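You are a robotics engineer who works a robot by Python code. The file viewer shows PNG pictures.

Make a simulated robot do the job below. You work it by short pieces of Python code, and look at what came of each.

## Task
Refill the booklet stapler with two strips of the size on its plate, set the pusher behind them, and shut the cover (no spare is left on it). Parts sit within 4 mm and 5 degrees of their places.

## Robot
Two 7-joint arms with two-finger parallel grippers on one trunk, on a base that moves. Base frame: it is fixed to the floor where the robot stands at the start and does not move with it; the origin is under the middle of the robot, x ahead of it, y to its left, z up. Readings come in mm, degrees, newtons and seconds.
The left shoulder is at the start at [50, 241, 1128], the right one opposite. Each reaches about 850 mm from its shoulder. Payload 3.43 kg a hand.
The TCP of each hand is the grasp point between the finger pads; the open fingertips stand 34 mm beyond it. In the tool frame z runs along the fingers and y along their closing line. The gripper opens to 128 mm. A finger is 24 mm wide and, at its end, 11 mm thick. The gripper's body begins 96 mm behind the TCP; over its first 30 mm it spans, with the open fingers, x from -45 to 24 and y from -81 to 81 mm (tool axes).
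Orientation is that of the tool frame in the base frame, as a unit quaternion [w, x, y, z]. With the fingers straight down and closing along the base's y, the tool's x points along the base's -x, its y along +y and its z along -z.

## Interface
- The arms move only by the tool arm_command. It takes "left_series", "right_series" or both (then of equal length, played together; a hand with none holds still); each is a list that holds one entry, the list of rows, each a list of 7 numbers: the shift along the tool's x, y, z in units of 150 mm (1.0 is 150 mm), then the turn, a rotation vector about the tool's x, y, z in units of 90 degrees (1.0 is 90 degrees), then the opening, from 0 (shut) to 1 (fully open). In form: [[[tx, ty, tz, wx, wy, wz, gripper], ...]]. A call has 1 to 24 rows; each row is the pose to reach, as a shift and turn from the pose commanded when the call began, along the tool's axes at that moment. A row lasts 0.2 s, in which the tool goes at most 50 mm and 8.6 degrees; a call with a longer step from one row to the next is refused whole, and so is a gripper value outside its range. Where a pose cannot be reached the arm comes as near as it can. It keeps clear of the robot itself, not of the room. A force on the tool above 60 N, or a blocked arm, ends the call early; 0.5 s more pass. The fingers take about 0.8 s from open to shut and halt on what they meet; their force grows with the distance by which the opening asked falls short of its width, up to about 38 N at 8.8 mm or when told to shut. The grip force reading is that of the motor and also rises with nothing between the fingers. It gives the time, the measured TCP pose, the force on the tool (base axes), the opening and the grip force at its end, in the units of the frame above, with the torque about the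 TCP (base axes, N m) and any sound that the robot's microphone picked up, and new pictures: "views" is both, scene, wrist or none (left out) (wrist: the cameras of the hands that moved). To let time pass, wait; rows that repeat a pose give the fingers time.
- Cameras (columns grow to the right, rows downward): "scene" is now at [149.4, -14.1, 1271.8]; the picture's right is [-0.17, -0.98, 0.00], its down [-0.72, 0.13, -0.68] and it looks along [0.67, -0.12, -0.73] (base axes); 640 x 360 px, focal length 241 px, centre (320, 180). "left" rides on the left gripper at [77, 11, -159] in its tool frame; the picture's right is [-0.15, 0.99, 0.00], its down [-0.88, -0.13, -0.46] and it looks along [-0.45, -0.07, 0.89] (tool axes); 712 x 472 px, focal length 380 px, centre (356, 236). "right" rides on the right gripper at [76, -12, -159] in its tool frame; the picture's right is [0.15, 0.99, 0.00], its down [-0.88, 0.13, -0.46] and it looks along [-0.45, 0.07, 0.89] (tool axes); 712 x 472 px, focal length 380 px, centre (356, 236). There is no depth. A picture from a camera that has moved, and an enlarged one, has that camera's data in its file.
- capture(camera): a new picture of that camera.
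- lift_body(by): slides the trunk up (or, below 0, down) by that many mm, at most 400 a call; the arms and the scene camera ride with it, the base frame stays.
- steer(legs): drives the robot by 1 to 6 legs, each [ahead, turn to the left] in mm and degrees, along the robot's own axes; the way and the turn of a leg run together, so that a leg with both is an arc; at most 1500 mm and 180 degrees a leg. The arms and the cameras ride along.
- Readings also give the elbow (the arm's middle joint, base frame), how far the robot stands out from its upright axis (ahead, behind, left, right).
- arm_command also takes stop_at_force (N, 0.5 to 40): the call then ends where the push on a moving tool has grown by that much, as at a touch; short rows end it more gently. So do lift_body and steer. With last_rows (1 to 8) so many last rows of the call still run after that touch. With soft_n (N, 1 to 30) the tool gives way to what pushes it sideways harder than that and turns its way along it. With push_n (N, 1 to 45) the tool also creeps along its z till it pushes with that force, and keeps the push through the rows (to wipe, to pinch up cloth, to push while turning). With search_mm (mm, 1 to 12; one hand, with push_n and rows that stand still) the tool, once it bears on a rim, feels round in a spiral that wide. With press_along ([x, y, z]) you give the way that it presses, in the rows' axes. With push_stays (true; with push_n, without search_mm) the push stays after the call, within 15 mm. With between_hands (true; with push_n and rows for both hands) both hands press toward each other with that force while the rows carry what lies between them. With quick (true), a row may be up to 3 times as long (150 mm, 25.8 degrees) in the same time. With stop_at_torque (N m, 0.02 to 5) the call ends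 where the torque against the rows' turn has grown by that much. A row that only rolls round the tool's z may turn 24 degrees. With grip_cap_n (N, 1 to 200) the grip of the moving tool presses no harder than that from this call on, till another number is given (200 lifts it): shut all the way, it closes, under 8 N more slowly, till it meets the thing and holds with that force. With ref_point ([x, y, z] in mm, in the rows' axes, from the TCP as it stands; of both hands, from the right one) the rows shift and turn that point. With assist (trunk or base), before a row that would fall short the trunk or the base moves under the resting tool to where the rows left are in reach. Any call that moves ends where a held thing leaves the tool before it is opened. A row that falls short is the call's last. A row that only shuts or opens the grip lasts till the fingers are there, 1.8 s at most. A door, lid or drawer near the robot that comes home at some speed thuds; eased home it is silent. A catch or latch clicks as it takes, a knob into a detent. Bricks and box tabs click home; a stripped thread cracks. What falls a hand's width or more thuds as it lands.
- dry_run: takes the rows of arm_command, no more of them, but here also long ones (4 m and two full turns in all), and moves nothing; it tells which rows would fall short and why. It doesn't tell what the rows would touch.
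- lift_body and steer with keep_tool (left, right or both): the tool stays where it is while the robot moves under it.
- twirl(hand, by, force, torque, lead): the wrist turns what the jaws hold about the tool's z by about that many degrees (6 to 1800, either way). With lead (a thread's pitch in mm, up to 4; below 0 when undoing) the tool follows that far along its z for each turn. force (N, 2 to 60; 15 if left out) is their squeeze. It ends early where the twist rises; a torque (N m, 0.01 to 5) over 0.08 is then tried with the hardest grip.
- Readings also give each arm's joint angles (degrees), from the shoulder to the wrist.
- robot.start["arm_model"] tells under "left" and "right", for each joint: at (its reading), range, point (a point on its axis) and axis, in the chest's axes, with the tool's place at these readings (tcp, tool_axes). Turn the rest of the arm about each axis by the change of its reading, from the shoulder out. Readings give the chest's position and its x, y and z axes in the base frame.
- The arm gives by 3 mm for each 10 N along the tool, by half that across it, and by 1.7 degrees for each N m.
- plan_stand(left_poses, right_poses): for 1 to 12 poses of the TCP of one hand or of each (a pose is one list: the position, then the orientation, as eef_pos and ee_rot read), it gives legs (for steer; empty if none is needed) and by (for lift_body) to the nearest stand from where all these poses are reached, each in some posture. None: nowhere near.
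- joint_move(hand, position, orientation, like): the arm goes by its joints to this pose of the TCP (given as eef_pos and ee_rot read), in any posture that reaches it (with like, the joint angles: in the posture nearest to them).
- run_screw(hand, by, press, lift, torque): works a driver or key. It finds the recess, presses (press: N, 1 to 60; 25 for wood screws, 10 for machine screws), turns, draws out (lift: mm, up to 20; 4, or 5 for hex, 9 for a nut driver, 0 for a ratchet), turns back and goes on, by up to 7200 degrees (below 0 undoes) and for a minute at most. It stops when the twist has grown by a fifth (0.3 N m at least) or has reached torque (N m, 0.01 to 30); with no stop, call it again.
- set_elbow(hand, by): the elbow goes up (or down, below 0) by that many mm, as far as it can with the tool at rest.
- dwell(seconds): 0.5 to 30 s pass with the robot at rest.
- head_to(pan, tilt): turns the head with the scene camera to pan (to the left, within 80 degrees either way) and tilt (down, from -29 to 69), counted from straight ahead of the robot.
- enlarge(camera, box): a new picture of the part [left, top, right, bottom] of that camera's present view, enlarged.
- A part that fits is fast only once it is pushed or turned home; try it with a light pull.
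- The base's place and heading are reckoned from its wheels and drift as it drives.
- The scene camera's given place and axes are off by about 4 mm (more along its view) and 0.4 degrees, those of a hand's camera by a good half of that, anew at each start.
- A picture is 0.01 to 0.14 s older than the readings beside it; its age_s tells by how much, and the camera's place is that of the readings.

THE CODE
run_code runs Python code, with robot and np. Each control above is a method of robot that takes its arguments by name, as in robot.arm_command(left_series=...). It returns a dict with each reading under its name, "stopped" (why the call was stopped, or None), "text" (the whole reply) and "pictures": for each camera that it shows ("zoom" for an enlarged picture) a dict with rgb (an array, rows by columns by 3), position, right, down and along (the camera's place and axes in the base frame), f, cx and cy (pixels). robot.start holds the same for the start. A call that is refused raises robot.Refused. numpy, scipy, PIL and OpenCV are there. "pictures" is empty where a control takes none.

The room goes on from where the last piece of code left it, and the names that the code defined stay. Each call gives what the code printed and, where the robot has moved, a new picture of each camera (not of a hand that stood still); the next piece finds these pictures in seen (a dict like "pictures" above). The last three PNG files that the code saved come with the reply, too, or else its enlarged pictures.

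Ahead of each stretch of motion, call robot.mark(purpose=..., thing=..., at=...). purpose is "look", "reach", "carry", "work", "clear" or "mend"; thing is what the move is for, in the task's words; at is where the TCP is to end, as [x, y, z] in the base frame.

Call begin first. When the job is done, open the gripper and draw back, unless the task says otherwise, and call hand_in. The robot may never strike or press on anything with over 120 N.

Request:
begin()

```text
The code runs in /workdir/runs/start0.
clock: 0.0
left_eef_pos: [298.2, 69.1, 1098.0]
left_ee_rot: [-0.001, -0.001, 1.0, -0.001]
left_force: [0.8, -0.4, -0.6]
left_ft_torque: [0.02, 0.0, 0.0]
left_grip_width: 127.8
left_grip_force: 0.1
left_joint angles: [120.1, 26.7, -79.5, 114.0, -55.2, 99.4, -87.1]
left_elbow: [295.5, 363.5, 1274.4]
right_eef_pos: [381.2, -335.9, 1107.6]
right_ee_rot: [0.0, 0.0, 1.0, 0.0]
right_force: [0.1, 0.4, 0.7]
right_ft_torque: [0.01, -0.02, 0.02]
right_grip_width: 128.3
right_grip_force: 0.1
right_joint angles: [-13.0, 130.1, 29.7, 104.3, -49.4, 90.8, -150.2]
right_elbow: [111.1, -470.3, 1327.0]
trunk travel left (down, up): [-299.0, 102.0]
robot x, y, heading: [-0.9, -1.2, 0.1]
stands out: [428.0, 280.0, 423.0, 546.0]
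chest position: [-0.6, -0.5, 1126.9]
chest axes: [[1.0, 0.0, 0.0], [0.0, 1.0, 0.0], [0.0, 0.0, 1.0]]
head pan, tilt: [-10.1, 46.8]
at 0 s; pictures: scene, right, left
```

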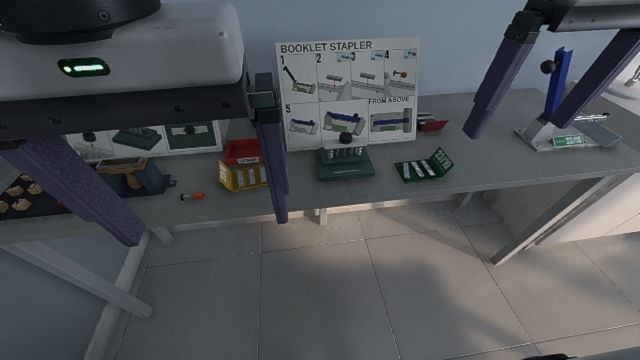

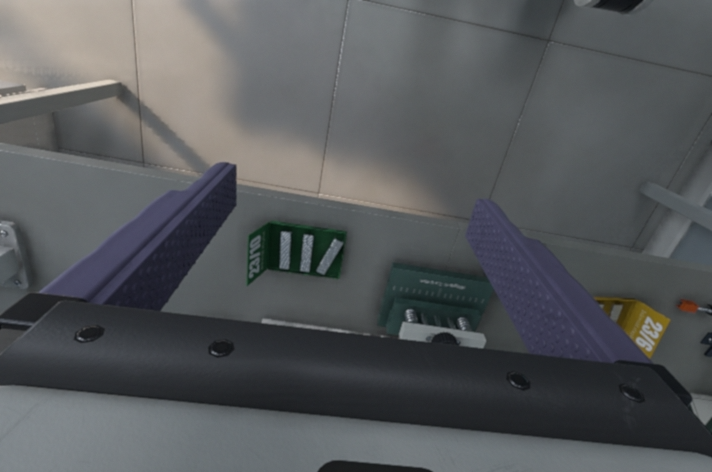

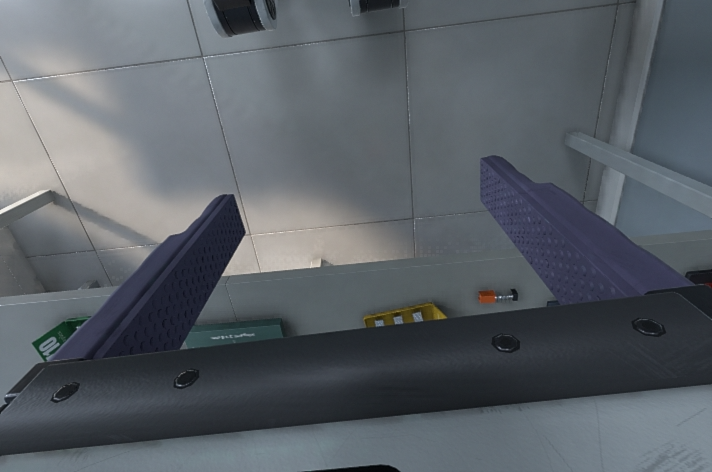

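```python
from PIL import Image
import json
print(robot.start.keys())
print(robot.start['arm_model'])
def zoom(cam,box,name):
    r=robot.enlarge(camera=cam,box=box)
    p=r['pictures']['zoom']
    Image.fromarray(p['rgb']).save(name)
    return p
z1=zoom('scene',[270,30,430,155],'z1.png')
z2=zoom('scene',[500,35,640,165],'z2.png')
z3=zoom('scene',[170,120,290,215],'z3.png')
print({k:v for k,v in z1.items() if k!='rgb'}, z1['rgb'].shape)
```

```text
dict_keys(['stopped', 'text', 'clock', 'left_eef_pos', 'left_ee_rot', 'left_force', 'left_ft_torque', 'left_grip_width', 'left_grip_force', 'left_joint angles', 'left_elbow', 'right_eef_pos', 'right_ee_rot', 'right_force', 'right_ft_torque', 'right_grip_width', 'right_grip_force', 'right_joint angles', 'right_elbow', 'trunk travel left (down, up)', 'robot x, y, heading', 'stands out', 'chest position', 'chest axes', 'head pan, tilt', 'pictures', 'arm_model'])
{'left': {'at': [120.07, 26.73, -79.48, 113.99, -55.22, 99.41, -87.09], 'range': [[-66.0, 170.0], [-23.0, 147.0], [-147.0, 147.0], [2.0, 144.0], [-164.0, 164.0], [-115.0, 115.0], [-172.0, 172.0]], 'point': [[50.0, 176.7, 0.0], [50.0, 241.1, 0.0], [121.9, 283.0, 41.6], [295.4, 363.0, 146.3], [307.3, 269.5, 173.4], [297.5, 68.6, 207.1], [297.5, 68.5, 152.1]], 'axis': [[0.0, -1.0, 0.0], [-0.5011, 0.0, 0.8654], [-0.7729, -0.4498, -0.4475], [0.5637, -0.1631, -0.8097], [0.0482, 0.9851, -0.1649], [0.9988, -0.0487, 0.0008], [-0.0008, 0.0014, 1.0]], 'slides': [False, False, False, False, False, False, False], 'tcp': [297.6, 68.2, -28.9], 'tool_axes': [[-1.0, -0.002, -0.0008], [-0.002, 1.0, -0.0014], [0.0008, -0.0014, -1.0]]}, 'right': {'at': [-13.04, 130.07, 29.7, 104.28, -49.37, 90.76, -150.17], 'range': [[-66.0, 170.0], [-23.0, 147.0], [-147.0, 147.0], [2.0, 144.0], [-164.0, 164.0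], [-115.0, 115.0], [-172.0, 172.0]], 'point': [[50.0, -176.8, 0.0], [50.0, -241.2, 0.0], [63.5, -312.3, 58.3], [113.7, -472.0, 197.9], [204.3, -437.5, 212.2], [381.2, -335.9, 214.9], [381.2, -335.9, 159.9]], 'axis': [[0.0, -1.0, 0.0], [-0.9742, 0.0, 0.2257], [0.1453, -0.7653, 0.6271], [-0.3327, 0.5591, 0.7594], [0.8672, 0.4978, 0.0134], [-0.4979, 0.8672, 0.0009], [-0.0002, 0.0009, -1.0]], 'slides': [False, False, False, False, False, False, False], 'tcp': [381.2, -335.7, -21.1], 'tool_axes': [[-1.0, -0.0006, 0.0002], [-0.0006, 1.0, 0.0009], [-0.0002, 0.0009, -1.0]]}}
{'position': array([ 149.4,  -14.1, 1271.8]), 'right': array([-0.1747, -0.9846,  0.    ]), 'down': array([-0.7183,  0.1274, -0.684 ]), 'along': array([ 0.6734, -0.1195, -0.7295]), 'f': 695.1, 'cx': 233.6, 'cy': 432.0, 'age_s': 0.043} (360, 640, 3)
at 0 s; pictures: z1.png, z2.png, z3.png
```

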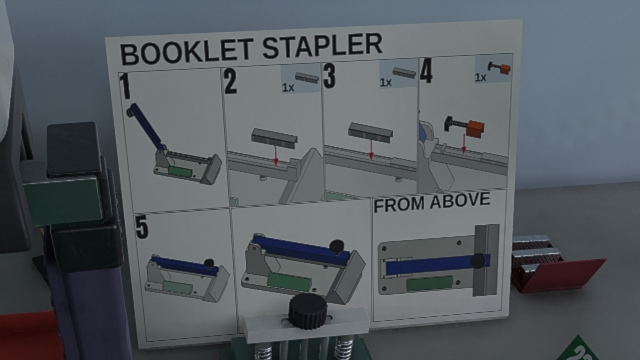

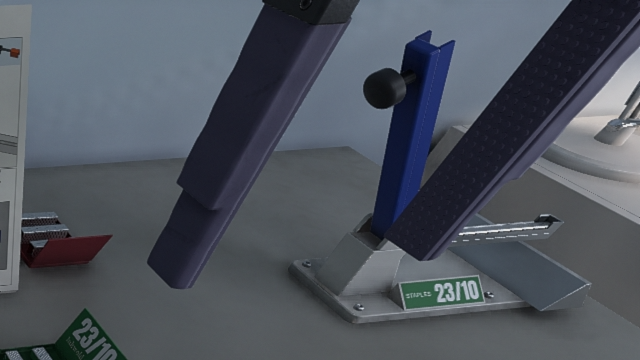

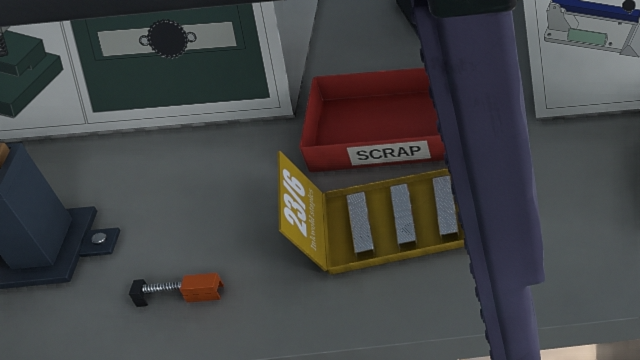

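```python
def zoom(cam,box,name,scale=2):
    r=robot.enlarge(camera=cam,box=box)
    p=r['pictures']['zoom']
    im=Image.fromarray(p['rgb'])
    if scale!=1: im=im.resize((im.width*scale,im.height*scale),Image.LANCZOS)
    im.save(name)
    return p
z1=zoom('scene',[315,45,385,105],'z1.png')
z2=zoom('scene',[360,45,430,105],'z2.png')
z3=zoom('scene',[315,95,425,150],'z3.png')
```

```text
at 0 s; pictures: z1.png, z2.png, z3.png
```

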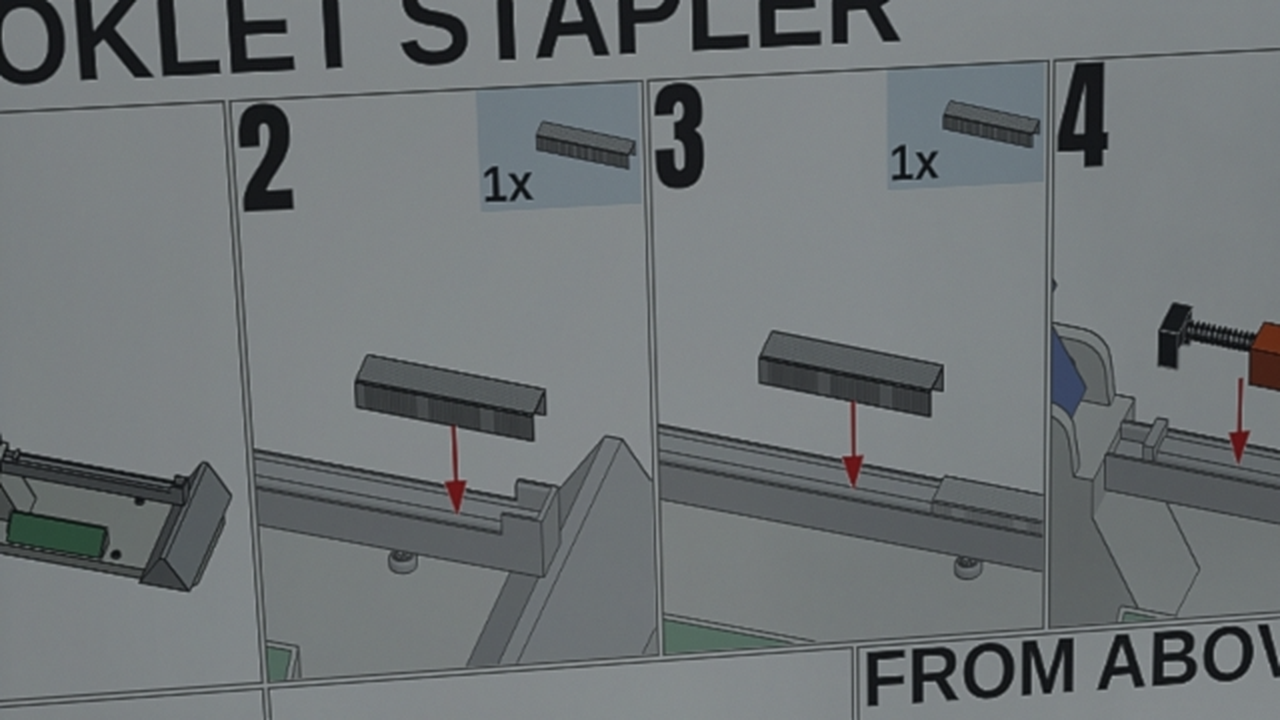

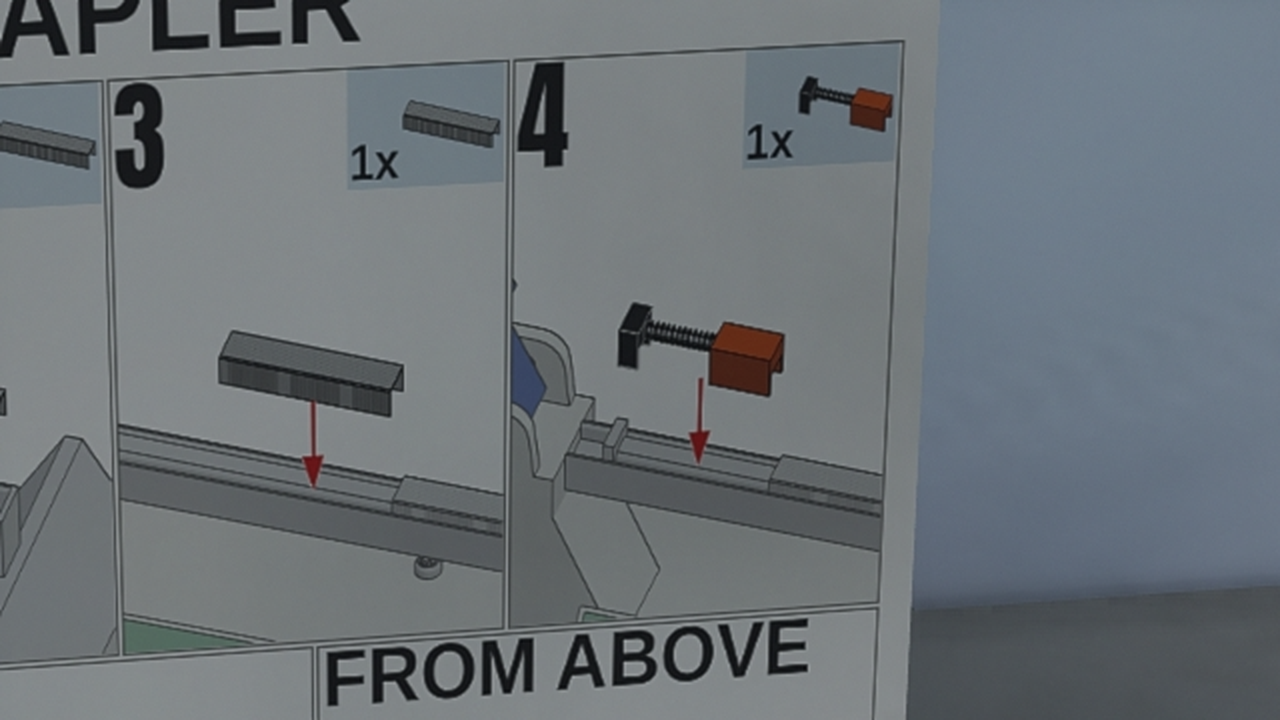

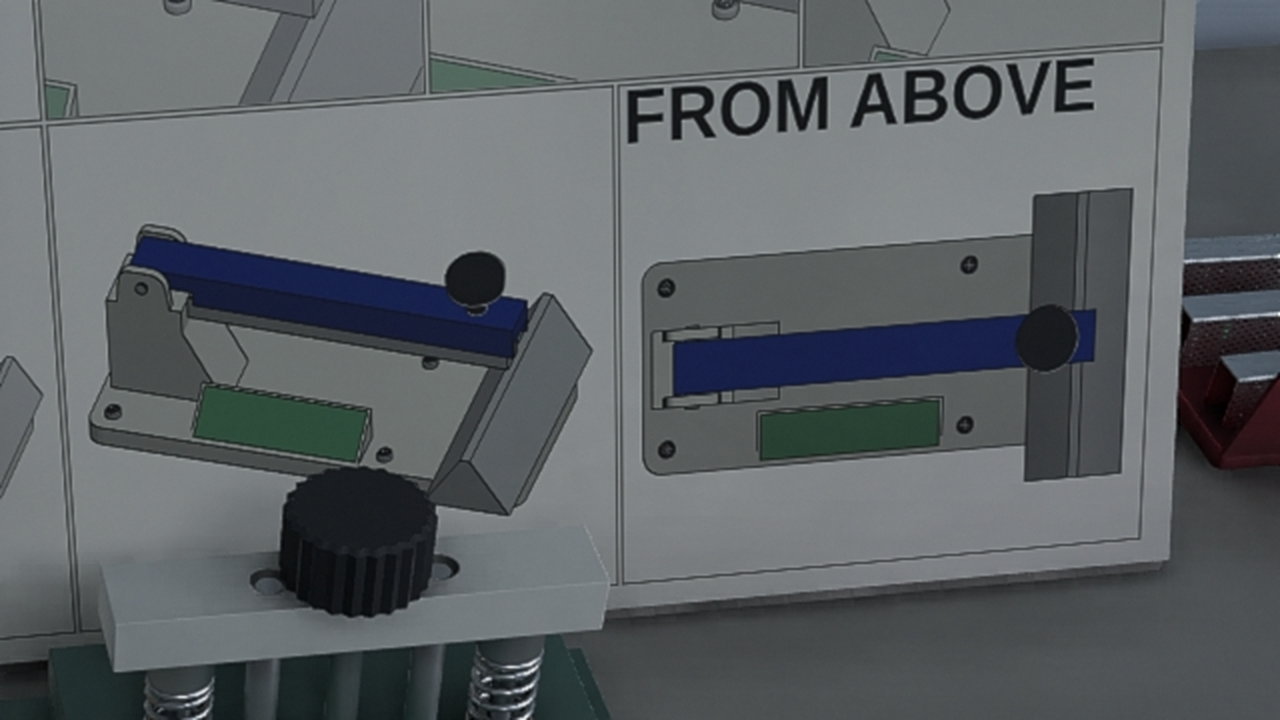

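```python
zp=zoom('left',[460,270,540,323],'z1.png')
zg=zoom('right',[235,205,365,295],'z2.png')
zs=zoom('scene',[540,100,640,160],'z3.png')
```

```text
at 0 s; pictures: z1.png, z2.png, z3.png
```

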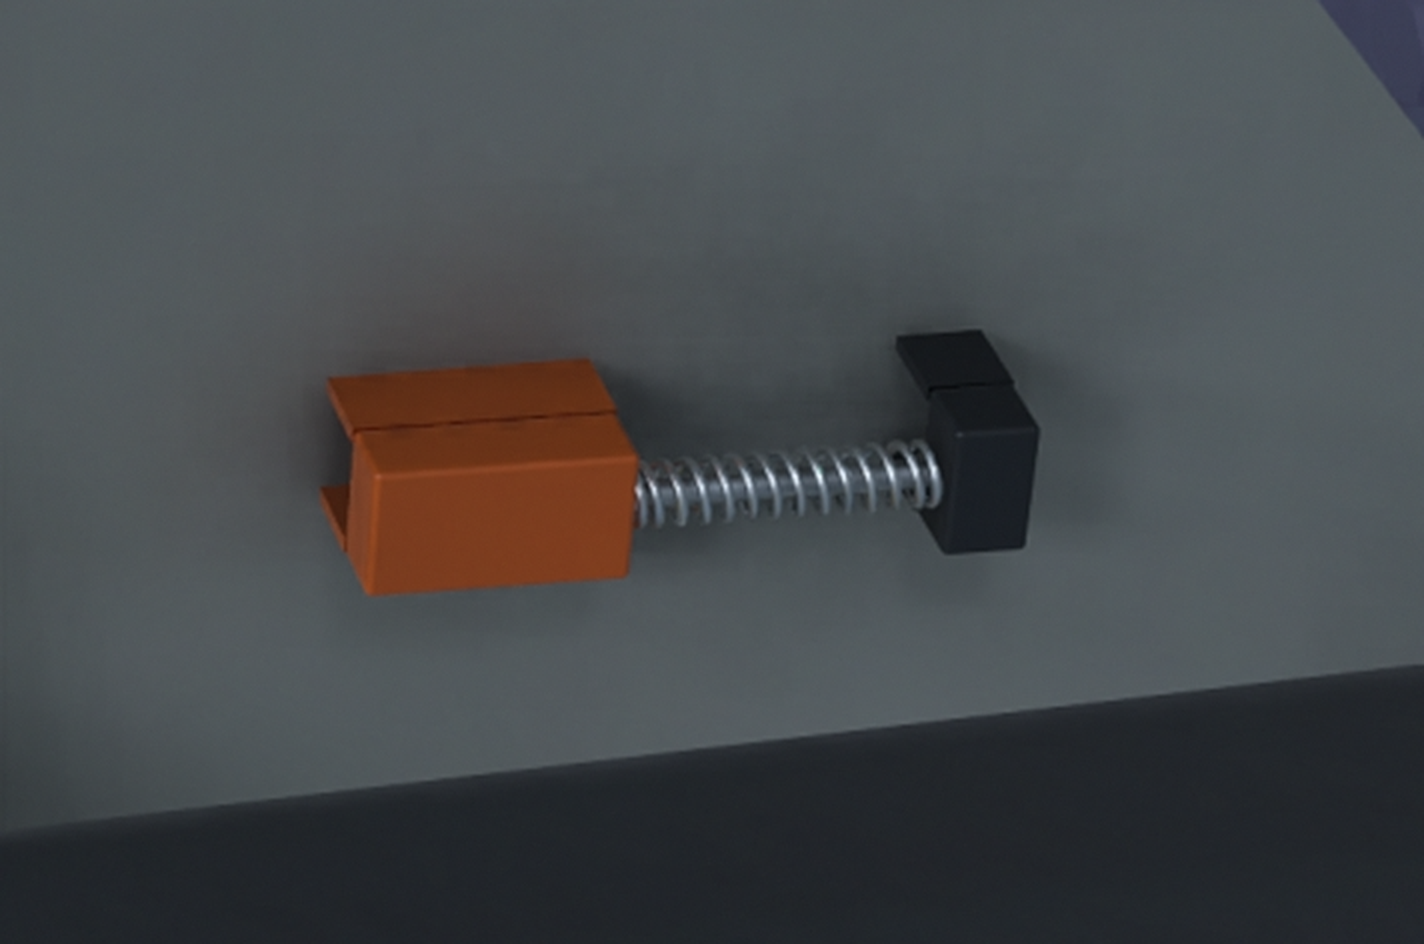

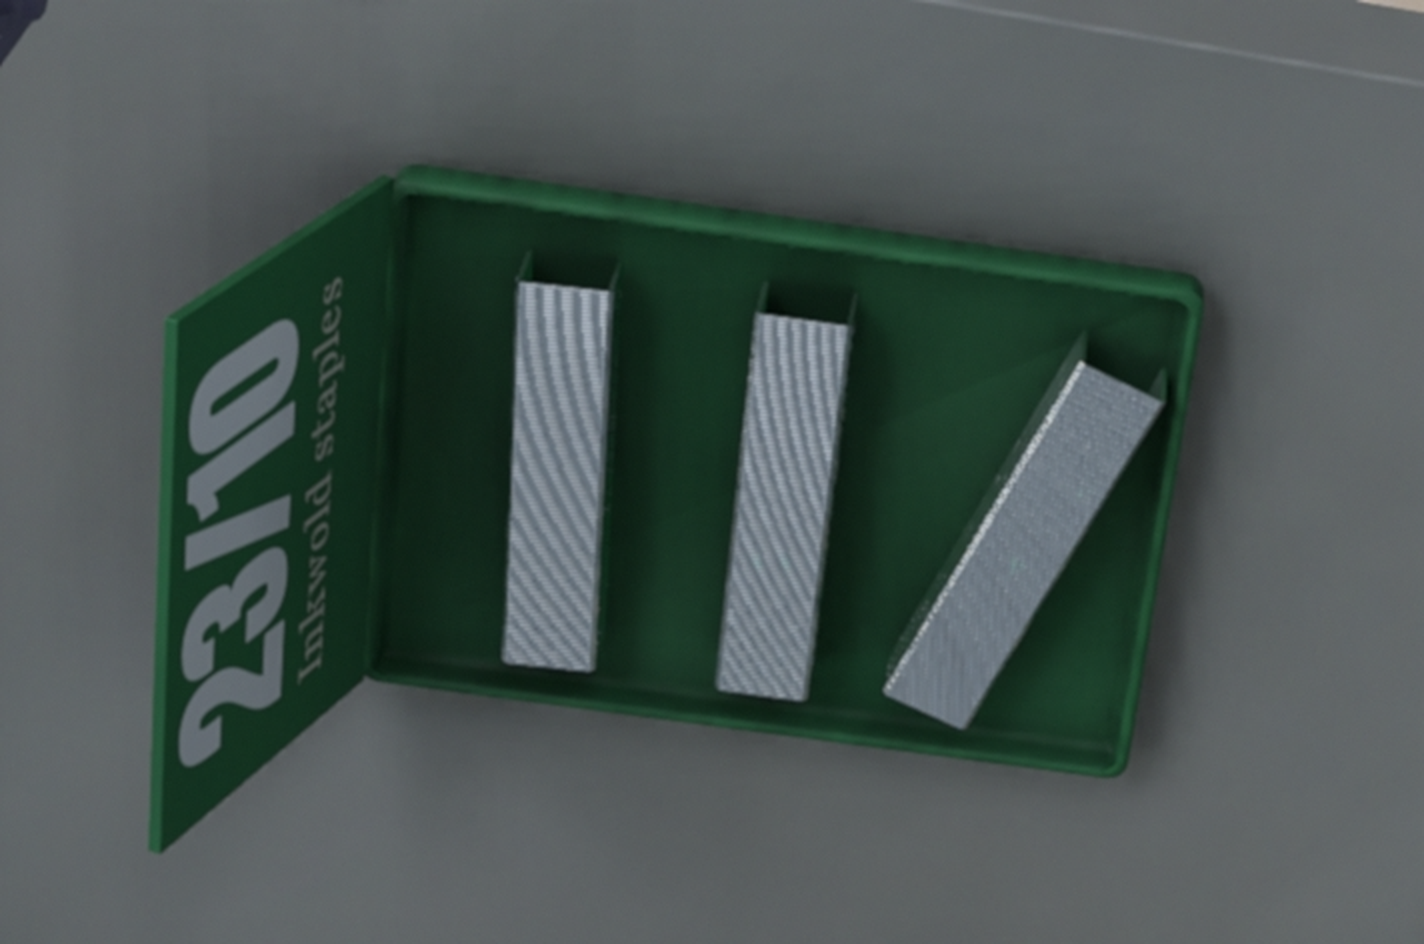

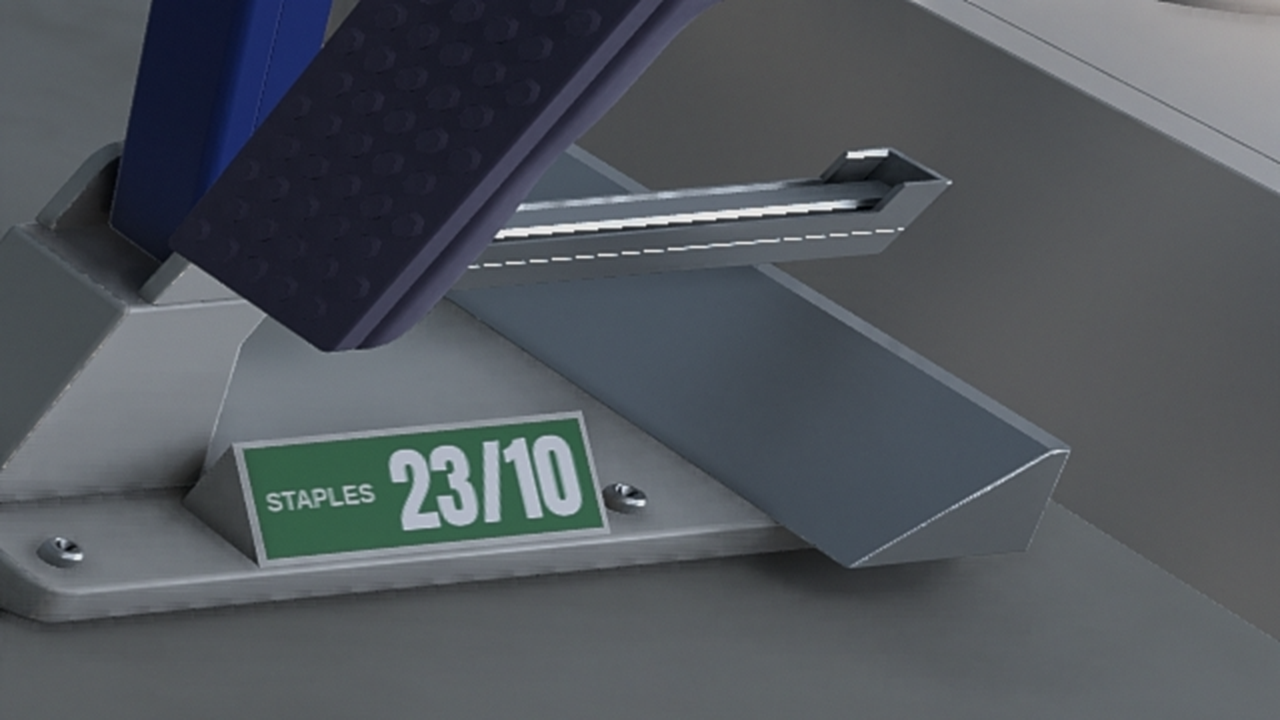

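```python
def ray(p,u,v,scale=1):
    u=(u+0.5)/scale-0.5 if False else u/scale; v=v/scale
    d=np.array(p['along'])+np.array(p['right'])*(u-p['cx'])/p['f']+np.array(p['down'])*(v-p['cy'])/p['f']
    return np.array(p['position'],float),d/np.linalg.norm(d)
def tri(*rays):
    A=np.zeros((3,3));b=np.zeros(3)
    for o,d in rays:
        M=np.eye(3)-np.outer(d,d);A+=M;b+=M@o
    x=np.linalg.solve(A,b)
    return x,[float(np.linalg.norm(np.cross(x-o,d))) for o,d in rays]
def onz(p,u,v,z,scale=1):
    o,d=ray(p,u,v,scale);return o+d*(z-o[2])/d[2]
def proj(p,X,scale=1):
    r=np.array(X,float)-p['position'];zz=r@p['along']
    return np.array([p['cx']+p['f']*(r@p['right'])/zz,p['cy']+p['f']*(r@p['down'])/zz])*scale
np.set_printoptions(precision=2,suppress=True)
zg_s=zoom('scene',[388,143,462,187],'z1.png')
zp_s=zoom('scene',[165,180,225,214],'z2.png')
zs_r=zoom('right',[0,200,110,310],'z3.png')
```

```text
at 0 s; pictures: z1.png, z2.png, z3.png
```

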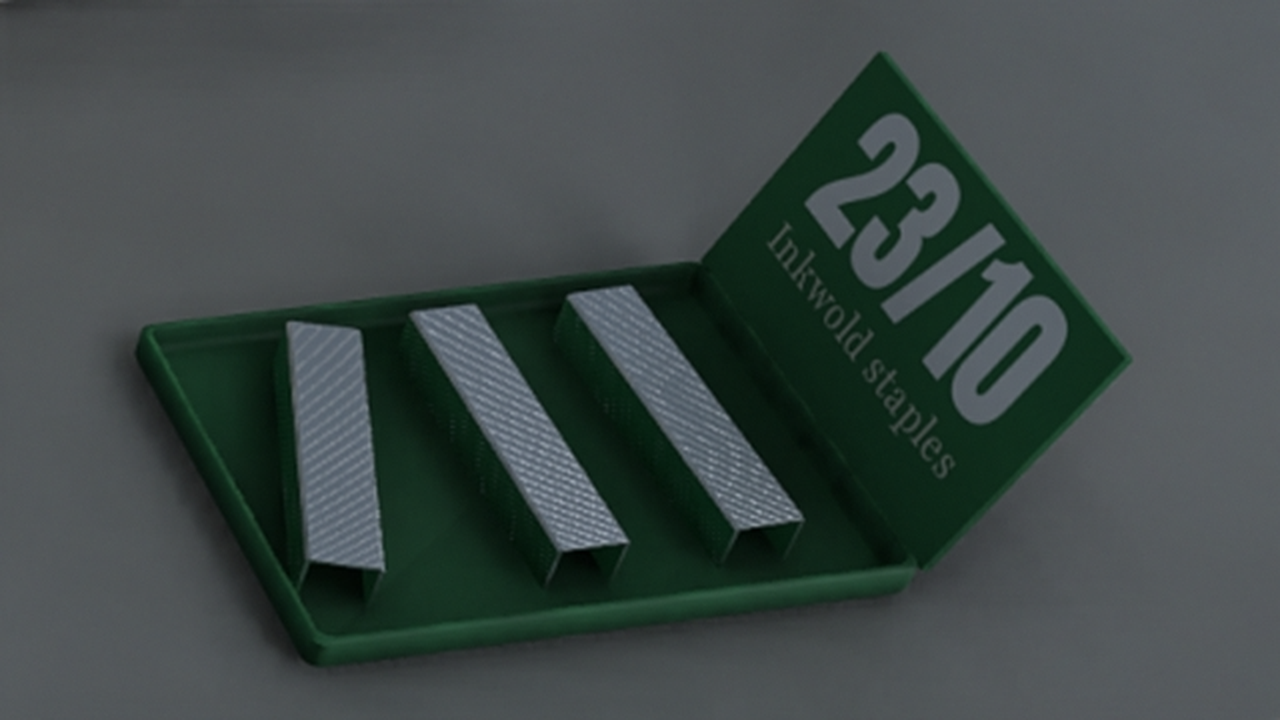

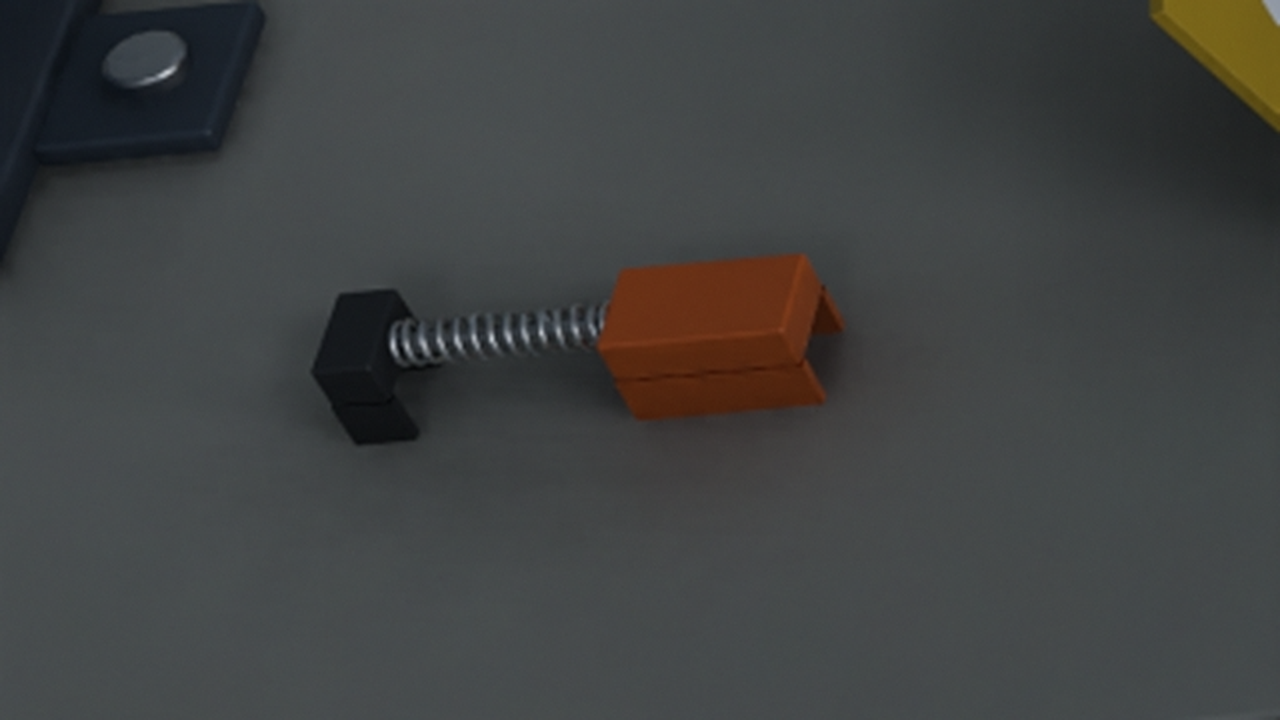

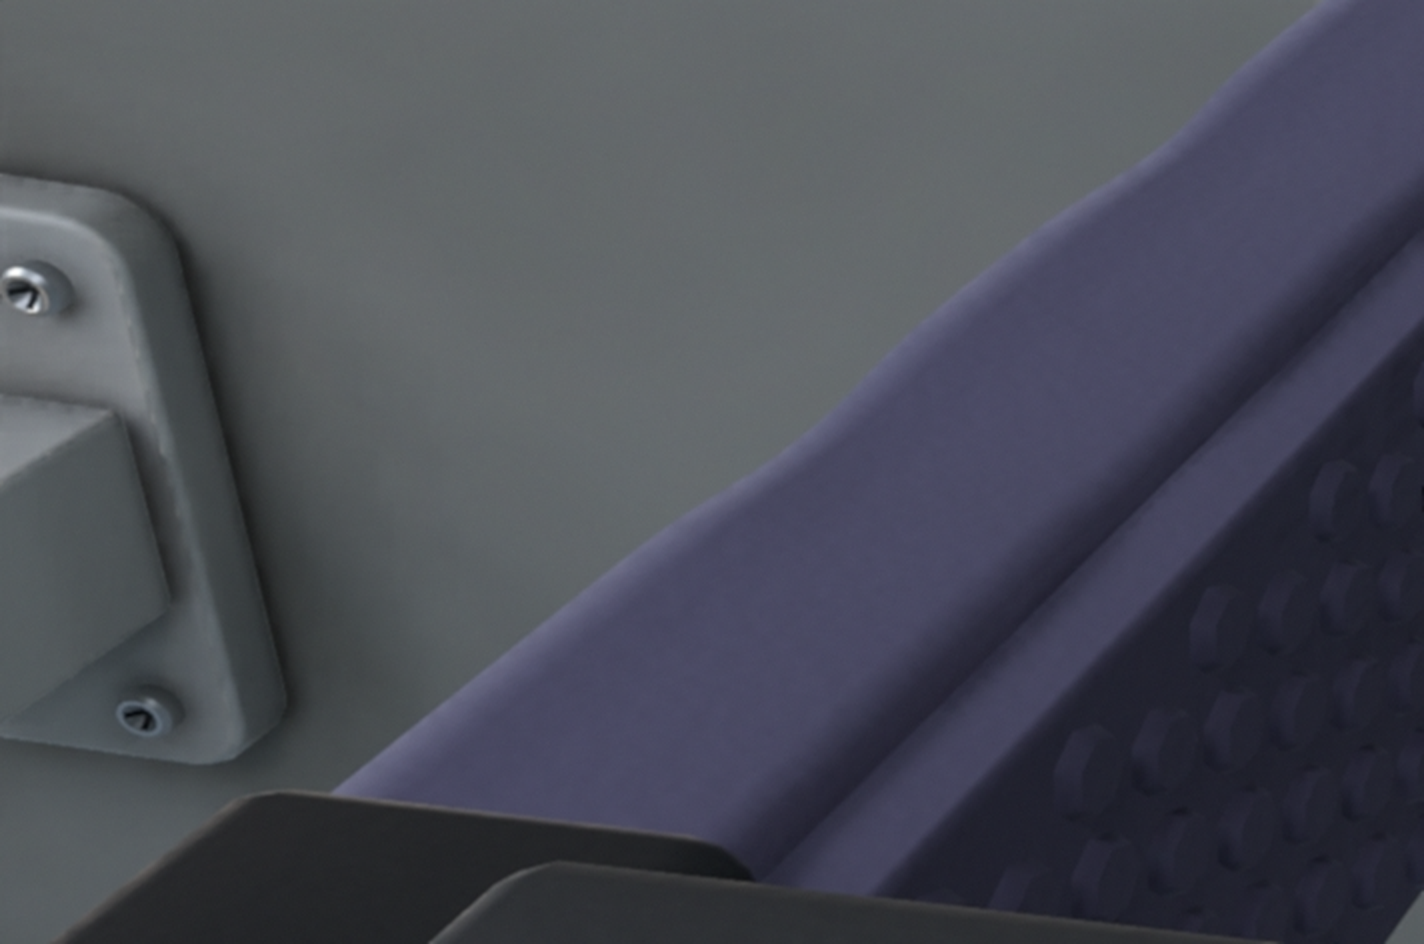

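```python
def T2(p1,a,p2,b,s=2):
    x,e=tri(ray(p1,*a,s),ray(p2,*b,s));return x,np.round(e,1)
print('strip A (near lid)')
for a,b in [((519,282),(803,520)),((612,290),(737,531)),((595,671),(567,296)),((503,662),(630,286))]:
    print(T2(zg,a,zg_s,b))
print('strip B')
for a,b in [((758,313),(628,542)),((851,324),(560,551)),((806,700),(411,313)),((716,689),(474,305))]:
    print(T2(zg,a,zg_s,b))
print('strip C')
for a,b in [((1082,361),(385,571)),((1164,402),(308,559)),((964,729),(288,322)),((884,692),(360,330))]:
    print(T2(zg,a,zg_s,b))
print('leg bottoms A',T2(zg,(532,252),zg_s,(785,559)),T2(zg,(622,260),zg_s,(722,563)))
print('leg bottoms B',T2(zg,(767,283),zg_s,(610,580)),T2(zg,(858,292),zg_s,(545,586)))
print('lid',T2(zg,(172,319),zg_s,(1131,358)),T2(zg,(155,851),zg_s,(882,52)))
print('box',T2(zg,(400,183),zg_s,(915,566)),T2(zg,(1195,296),zg_s,(318,645)),T2(zg,(1120,772),zg_s,(145,329)),T2(zg,(370,677),zg_s,(702,263)))
print('pusher orange top')
for a,b in [((376,474),(782,332)),((637,457),(599,348)),((627,575),(622,270)),((369,595),(806,255))]:
    print(T2(zp,a,zp_s,b))
print('black top')
for a,b in [((957,433),(374,368)),((1039,429),(313,372)),((1025,546),(339,295)),((946,553),(396,290))]:
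    print(T2(zp,a,zp_s,b))
print('bottoms',T2(zp,(328,379),zp_s,(825,402)),T2(zp,(589,359),zp_s,(638,419)),T2(zp,(981,330),zp_s,(357,443)))
print('screw',T2(zs_r,(24,292),zs,(63,547)))
```

```text
strip A (near lid)
(array([ 556.7 , -414.1 ,  788.46]), array([2., 2.]))
(array([ 556.12, -401.68,  788.5 ]), array([2.1, 2.1]))
(array([ 616.49, -399.91,  788.54]), array([2., 2.]))
(array([ 617.4 , -412.85,  787.98]), array([2.2, 2.2]))
strip B
(array([ 556.67, -382.  ,  788.69]), array([2.1, 2.1]))
(array([ 556.41, -369.45,  788.95]), array([2.2, 2.2]))
(array([ 616.89, -370.05,  788.72]), array([2.1, 2.1]))
(array([ 617.6 , -382.81,  787.87]), array([2.2, 2.2]))
strip C
(array([ 557.2 , -338.11,  789.11]), array([2.1, 2.1]))
(array([ 561.76, -326.29,  789.36]), array([2.2, 2.2]))
(array([ 618.62, -347.41,  788.53]), array([2.2, 2.2]))
(array([ 614.19, -359.23,  788.6 ]), array([2.3, 2.3]))
leg bottoms A (array([ 556.52, -413.99,  779.25]), array([1.8, 1.8])) (array([ 555.5 , -401.44,  781.05]), array([2.3, 2.3]))
leg bottoms B (array([ 556.79, -381.9 ,  779.27]), array([2.1, 2.1])) (array([ 555.94, -369.32,  780.63]), array([2.4, 2.4]))
lid (array([ 545.84, -449.88,  830.68]), array([2., 2.])) (array([ 626.43, -450.85,  829.49]), array([2.1, 2.1]))
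box (array([ 546.75, -431.21,  784.04]), array([2.2, 2.2])) (array([ 548.42, -324.04,  782.74]), array([2.1, 2.1])) (array([ 625.73, -324.33,  783.94]), array([2.2, 2.2])) (array([ 624.99, -432.02,  784.09]), array([2., 2.]))
pusher orange top
(array([576.92, 210.55, 805.  ]), array([1.9, 1.9]))
(array([579.31, 232.07, 803.7 ]), array([2., 2.]))
(array([591.44, 231.55, 803.6 ]), array([2., 2.]))
(array([591.52, 210.88, 802.16]), array([1.9, 1.9]))
black top
(array([581.6 , 258.27, 802.65]), array([2.1, 2.1]))
(array([580.96, 264.34, 804.08]), array([2.1, 2.1]))
(array([592.78, 263.8 , 804.09]), array([2.1, 2.1]))
(array([593.13, 257.68, 803.37]), array([2., 2.]))
bottoms (array([577.45, 210.53, 791.06]), array([2., 2.])) (array([578.12, 231.91, 791.64]), array([2.1, 2.1])) (array([579.1 , 263.67, 792.72]), array([2.2, 2.2]))
screw (array([ 617.69, -800.  ,  789.58]), array([2.8, 2.8]))
at 0 s; pictures: none, as the robot has not moved
```

```python
S0=robot.start['pictures']['scene'];R0=robot.start['pictures']['right'];L0=robot.start['pictures']['left']
for uv in [(5,241),(200,218),(400,194),(620,167)]: print('edge',onz(S0,*uv,777))
print('back',onz(S0,540,88,777),'right edge',onz(zs,1270,635,777,2),onz(zs,1060,503,777,2))
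for uv in [(495,264),(146,316),(323,225),(460,207),(165,243),(530,248),(639,230),(480,200)]: print('floor',uv,onz(S0,*uv,0))
print('screws',onz(zs,63,547,789.5,2),onz(zs,627,494,789.5,2),onz(zs_r,24,292,789.5,2),onz(zs_r,138,718,789.5,2))
for z in (830,840,850,860):
    print(z,onz(zs,500,236,z,2),onz(zs,880,203,z,2),onz(zs,948,182,z,2))
for uv in [(240,20),(375,5)]: print('wheel',onz(L0,*uv,50))
print('wheel',onz(R0,610,5,50))
print(robot.start['text'])
za=zoom('scene',[440,130,640,330],'z1.png')
zb=zoom('left',[170,0,440,100],'z2.png',1)
zc=zoom('scene',[275,50,325,105],'z3.png')
```

```text
edge [544.11 642.79 777.  ]
edge [531.88 216.52 777.  ]
edge [ 518.52 -296.2   777.  ]
edge [ 502.94 -978.83  777.  ]
back [  981.24 -1139.18   777.  ] right edge [  545.83 -1102.52   777.  ] [  601.86 -1104.9    777.  ]
floor (495, 264) [  539.31 -1051.43     0.  ]
floor (146, 316) [599.41 741.32   0.  ]
floor (323, 225) [ 946.66 -174.34    0.  ]
floor (460, 207) [  925.18 -1081.51     0.  ]
floor (165, 243) [987.03 750.9    0.  ]
floor (530, 248) [  589.22 -1311.03     0.  ]
floor (639, 230) [  578.   -2050.11     0.  ]
floor (480, 200) [  955.04 -1246.45     0.  ]
screws [ 620.75 -799.71  789.5 ] [ 614.02 -966.69  789.5 ] [ 614.9  -800.82  789.5 ] [ 699.74 -803.69  789.5 ]
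830 [ 678.11 -956.72  830.  ] [  673.77 -1074.86   830.  ] [  679.43 -1103.96   830.  ]
840 [ 666.14 -935.38  840.  ] [  661.9  -1050.85   840.  ] [  667.43 -1079.29   840.  ]
850 [ 654.18 -914.05  850.  ] [  650.03 -1026.84   850.  ] [  655.44 -1054.62   850.  ]
860 [ 642.21 -892.71  860.  ] [  638.16 -1002.83   860.  ] [  643.44 -1029.95   860.  ]
wheel [ 122.14 -232.61   50.  ]
wheel [140.9  141.42  50.  ]
wheel [112.94 329.65  50.  ]
clock: 0.0
left_eef_pos: [298.2, 69.1, 1098.0]
left_ee_rot: [-0.001, -0.001, 1.0, -0.001]
left_force: [0.8, -0.4, -0.6]
left_ft_torque: [0.02, 0.0, 0.0]
left_grip_width: 127.8
left_grip_force: 0.1
left_joint angles: [120.1, 26.7, -79.5, 114.0, -55.2, 99.4, -87.1]
left_elbow: [295.5, 363.5, 1274.4]
right_eef_pos: [381.2, -335.9, 1107.6]
right_ee_rot: [0.0, 0.0, 1.0, 0.0]
right_force: [0.1, 0.4, 0.7]
right_ft_torque: [0.01, -0.02, 0.02]
right_grip_width: 128.3
right_grip_force: 0.1
right_joint angles: [-13.0, 130.1, 29.7, 104.3, -49.4, 90.8, -150.2]
right_elbow: [111.1, -470.3, 1327.0]
trunk travel left (down, up): [-299.0, 102.0]
robot x, y, heading: [-0.9, -1.2, 0.1]
stands out: [428.0, 280.0, 423.0, 546.0]
chest position: [-0.6, -0.5, 1126.9]
chest axes: [[1.0, 0.0, 0.0], [0.0, 1.0, 0.0], [0.0, 0.0, 1.0]]
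head pan, tilt: [-10.1, 46.8]
at 0 s; pictures: z1.png, z2.png, z3.png
```

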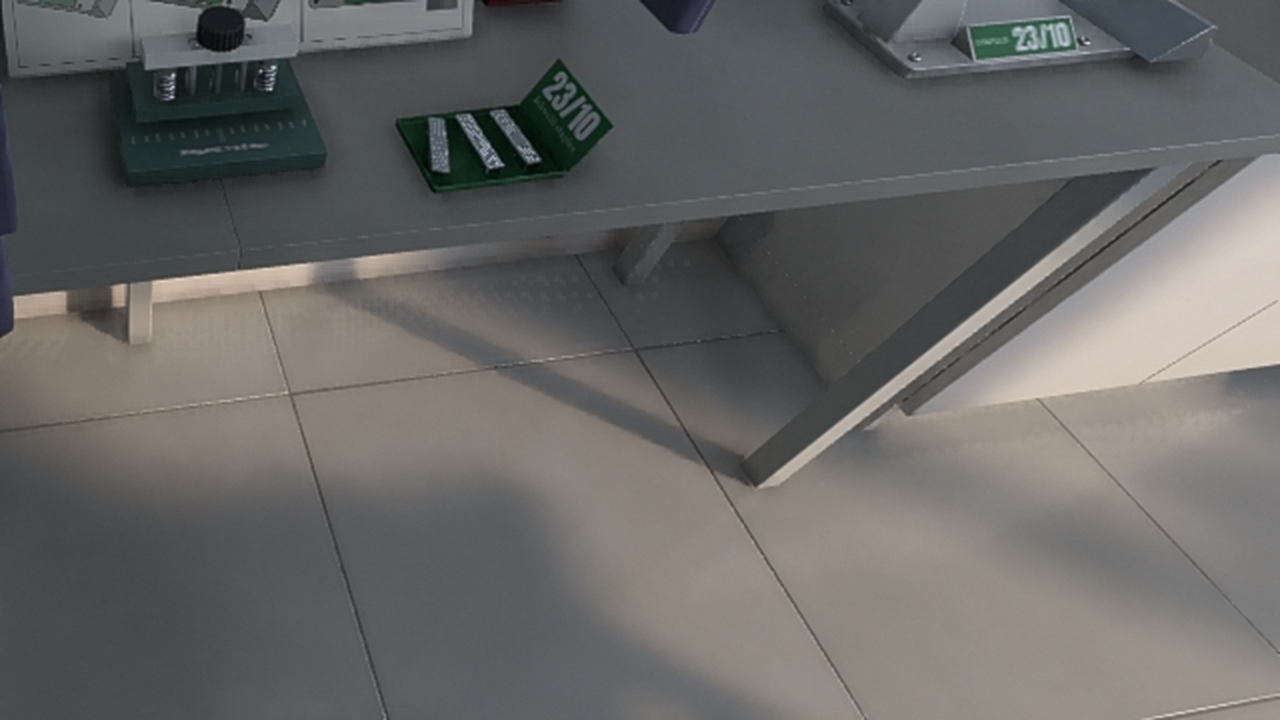

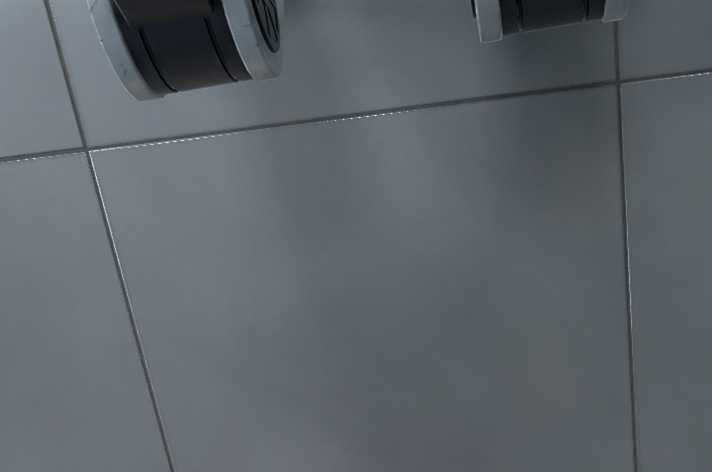

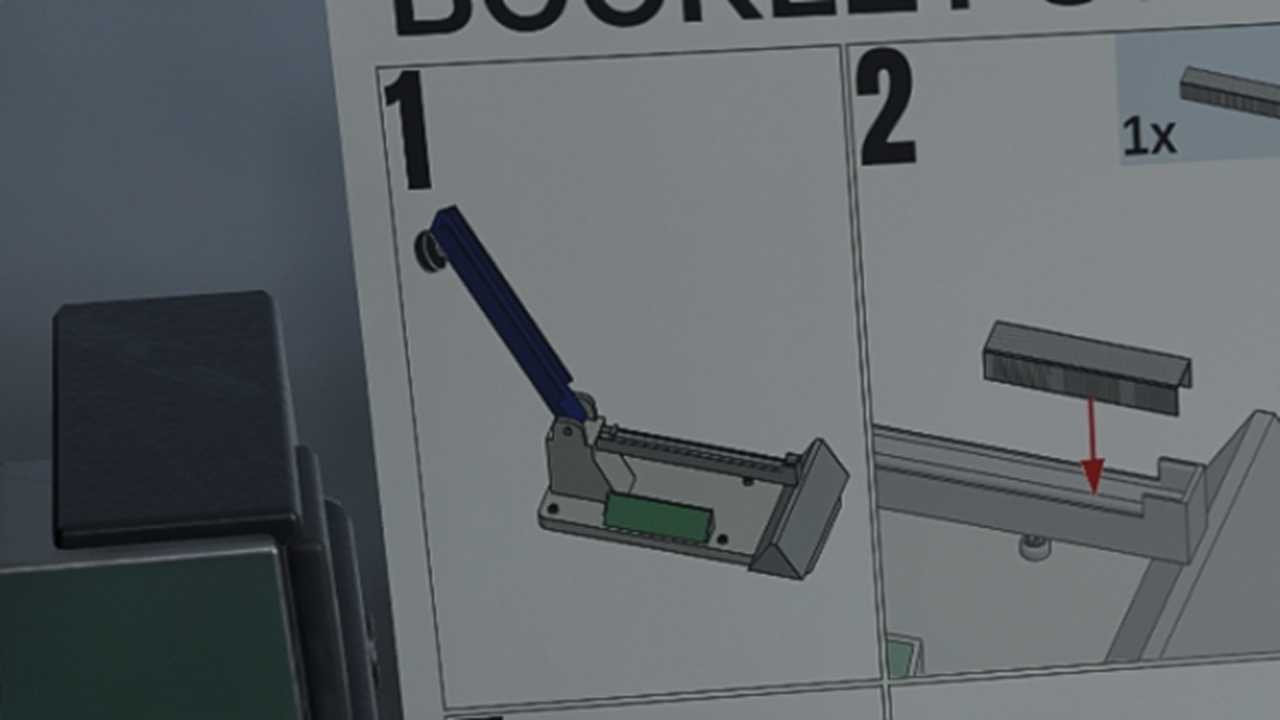

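```python
from scipy.spatial.transform import Rotation as Rot
from scipy.optimize import least_squares
import cv2
state=dict(robot.start)
def upd(r):
    for k,v in r.items():
        if k!='pictures': state[k]=v
    return r
def q2R(q): return Rot.from_quat([q[1],q[2],q[3],q[0]]).as_matrix()
def R2q(R):
    q=Rot.from_matrix(R).as_quat();return [float(q[3]),float(q[0]),float(q[1]),float(q[2])]
def pose(h): return np.array(state[h+'_eef_pos'],float),q2R(state[h+'_ee_rot'])
def Rdown(hd):
    a=np.radians(hd);x=np.array([np.cos(a),np.sin(a),0]);z=np.array([0,0,-1.]);return np.c_[x,np.cross(z,x),z]
def head(R): return np.degrees(np.arctan2(R[1,0],R[0,0]))
grip={'left':1.0,'right':1.0}
def mkrows(h,poses,gs):
    p0,R0=pose(h);rows=[];prev=np.zeros(3)
    for (p,R),g in zip(poses,gs):
        t=R0.T@(np.array(p)-p0)/150;w=Rot.from_matrix(R0.T@R).as_rotvec()
        n=np.linalg.norm(w)
        if n>1e-6:
            w2=w-2*np.pi*w/n
            if np.linalg.norm(w2-prev)<np.linalg.norm(w-prev): w=w2
        prev=w
        rows.append([*map(float,t),*map(float,w/(np.pi/2)),float(np.clip(g,0,1))])
    return rows
def ease(n,a=0.25):
    t=(np.arange(n)+0.5)/n;v=np.minimum(1,np.minimum(t,1-t)/a);s=np.cumsum(v);return s/s[-1]
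def bez(P,s):
    P=[np.array(p,float) for p in P]
    def ev(t):
        Q=P
        while len(Q)>1: Q=[(1-t)*a+t*b for a,b in zip(Q[:-1],Q[1:])]
        return Q[0]
    ts=np.linspace(0,1,200);pts=np.array([ev(t) for t in ts]);L=np.r_[0,np.cumsum(np.linalg.norm(np.diff(pts,axis=0),axis=1))]
    if L[-1]<1e-6: return [P[0] for _ in s]
    return [ev(np.interp(x*L[-1],L,ts)) for x in s]
def path(h,p1,R1=None,n=10,via=(),g=None,a=0.25,dyaw=None):
    p0,R0=pose(h);s=ease(n,a)
    if R1 is None: R1=R0
    ps=bez([p0,*via,p1],s)
    if dyaw is None:
        w=Rot.from_matrix(R1@R0.T).as_rotvec();Rs=[Rot.from_rotvec(w*x).as_matrix()@R0 for x in s]
    else:
        Z=lambda d:Rot.from_euler('z',d,degrees=True).as_matrix()
        w=Rot.from_matrix((Z(dyaw)@R0).T@R1).as_rotvec();Rs=[Z(dyaw*x)@R0@Rot.from_rotvec(w*x).as_matrix() for x in s]
    g0=grip[h];g1=g0 if g is None else g
    return mkrows(h,list(zip(ps,Rs)),[g0+(g1-g0)*min(1,x*1.2) for x in s])
def show(h):
    p,R=pose(h)
    print(h,'p',p,'hd %.2f'%head(R),'z',np.round(R[:,2],4).tolist(),'F',state[h+'_force'],'T',state[h+'_ft_torque'],'w',state[h+'_grip_width'],'gf',state[h+'_grip_force'],'\n   j',state[h+'_joint angles'],'elbow',state[h+'_elbow'],'chest',state['chest position'],'stopped',state['stopped'],'t',state['clock'])
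def go(h,rows,**kw):
    r=upd(robot.arm_command(**{h+'_series':[rows]},**kw));grip[h]=rows[-1][6];show(h)
    for l in r['text'].split('\n'):
        if not any(l.startswith(k) for k in ('left_','right_','clock','trunk','robot x','stands','chest','head pan')): print('  >',l)
    return r
print(state['left_ee_rot'],state['left_eef_pos'])
for z in (791,793,795):
    print(z,[onz(zp,*a,z,2) for a in [(376,474),(637,457),(627,575),(369,595),(1039,429),(1025,546)]])
    print(z,[onz(zp_s,*a,z,2) for a in [(782,332),(599,348),(622,270),(806,255),(313,372),(339,295)]])
rowsL=path('left',[593,225,900],Rdown(-93),n=16,via=[[560,215,1060]],g=0.3)
print(robot.dry_run(left_series=[rowsL])['text'])
print(robot.dry_run(left_series=[mkrows('left',[([593,225,900],Rdown(-93)),([593,225,818],Rdown(-93))],[.3,.3])])['text'])
rowsR=path('right',[587,-407,900],Rdown(1.5),n=24,via=[[560,-400,1060]],g=0.16,a=0.1,dyaw=-178.5)
print(robot.dry_run(right_series=[rowsR])['text'])
print(robot.dry_run(right_series=[mkrows('right',[([520,-380,1050],Rdown(90)),([587,-407,900],Rdown(1.5)),([587,-407,817],Rdown(1.5))],[.3,.3,.3])])['text'])
```

```text
[-0.001, -0.001, 1.0, -0.001] [298.2, 69.1, 1098.0]
791 [array([585.82, 215.43, 791.  ]), array([587.2 , 237.18, 791.  ]), array([599.52, 236.6 , 791.  ]), array([598.5 , 214.88, 791.  ]), array([589.13, 270.55, 791.  ]), array([601.28, 269.96, 791.  ])]
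791 [array([591.95, 216.61, 791.  ]), array([593.21, 238.06, 791.  ]), array([605.65, 237.5 , 791.  ]), array([604.22, 215.6 , 791.  ]), array([595.33, 271.38, 791.  ]), array([607.52, 270.88, 791.  ])]
793 [array([584.26, 214.84, 793.  ]), array([585.63, 236.51, 793.  ]), array([597.9 , 235.93, 793.  ]), array([596.89, 214.3 , 793.  ]), array([587.55, 269.74, 793.  ]), array([599.65, 269.15, 793.  ])]
793 [array([590.11, 215.65, 793.  ]), array([591.37, 237.01, 793.  ]), array([603.76, 236.45, 793.  ]), array([602.33, 214.65, 793.  ]), array([593.48, 270.2 , 793.  ]), array([605.62, 269.69, 793.  ])]
795 [array([582.7 , 214.26, 795.  ]), array([584.06, 235.83, 795.  ]), array([596.28, 235.25, 795.  ]), array([595.27, 213.72, 795.  ]), array([585.98, 268.92, 795.  ]), array([598.02, 268.33, 795.  ])]
795 [array([588.27, 214.69, 795.  ]), array([589.52, 235.96, 795.  ]), array([601.86, 235.4 , 795.  ]), array([600.44, 213.69, 795.  ]), array([591.62, 269.01, 795.  ]), array([603.71, 268.51, 795.  ])]
every row is in reach
every row is in reach
every row is in reach
right hand would fall short: row 3 (row 3: joint 1, 2 at its end (1 is at the shoulder); short by 70.0 mm and 0.0 degrees; another posture of the arm reaches the last pose; with assist the robot looks for a place from which the rows are in reach)
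at 0 s; pictures: scene
```

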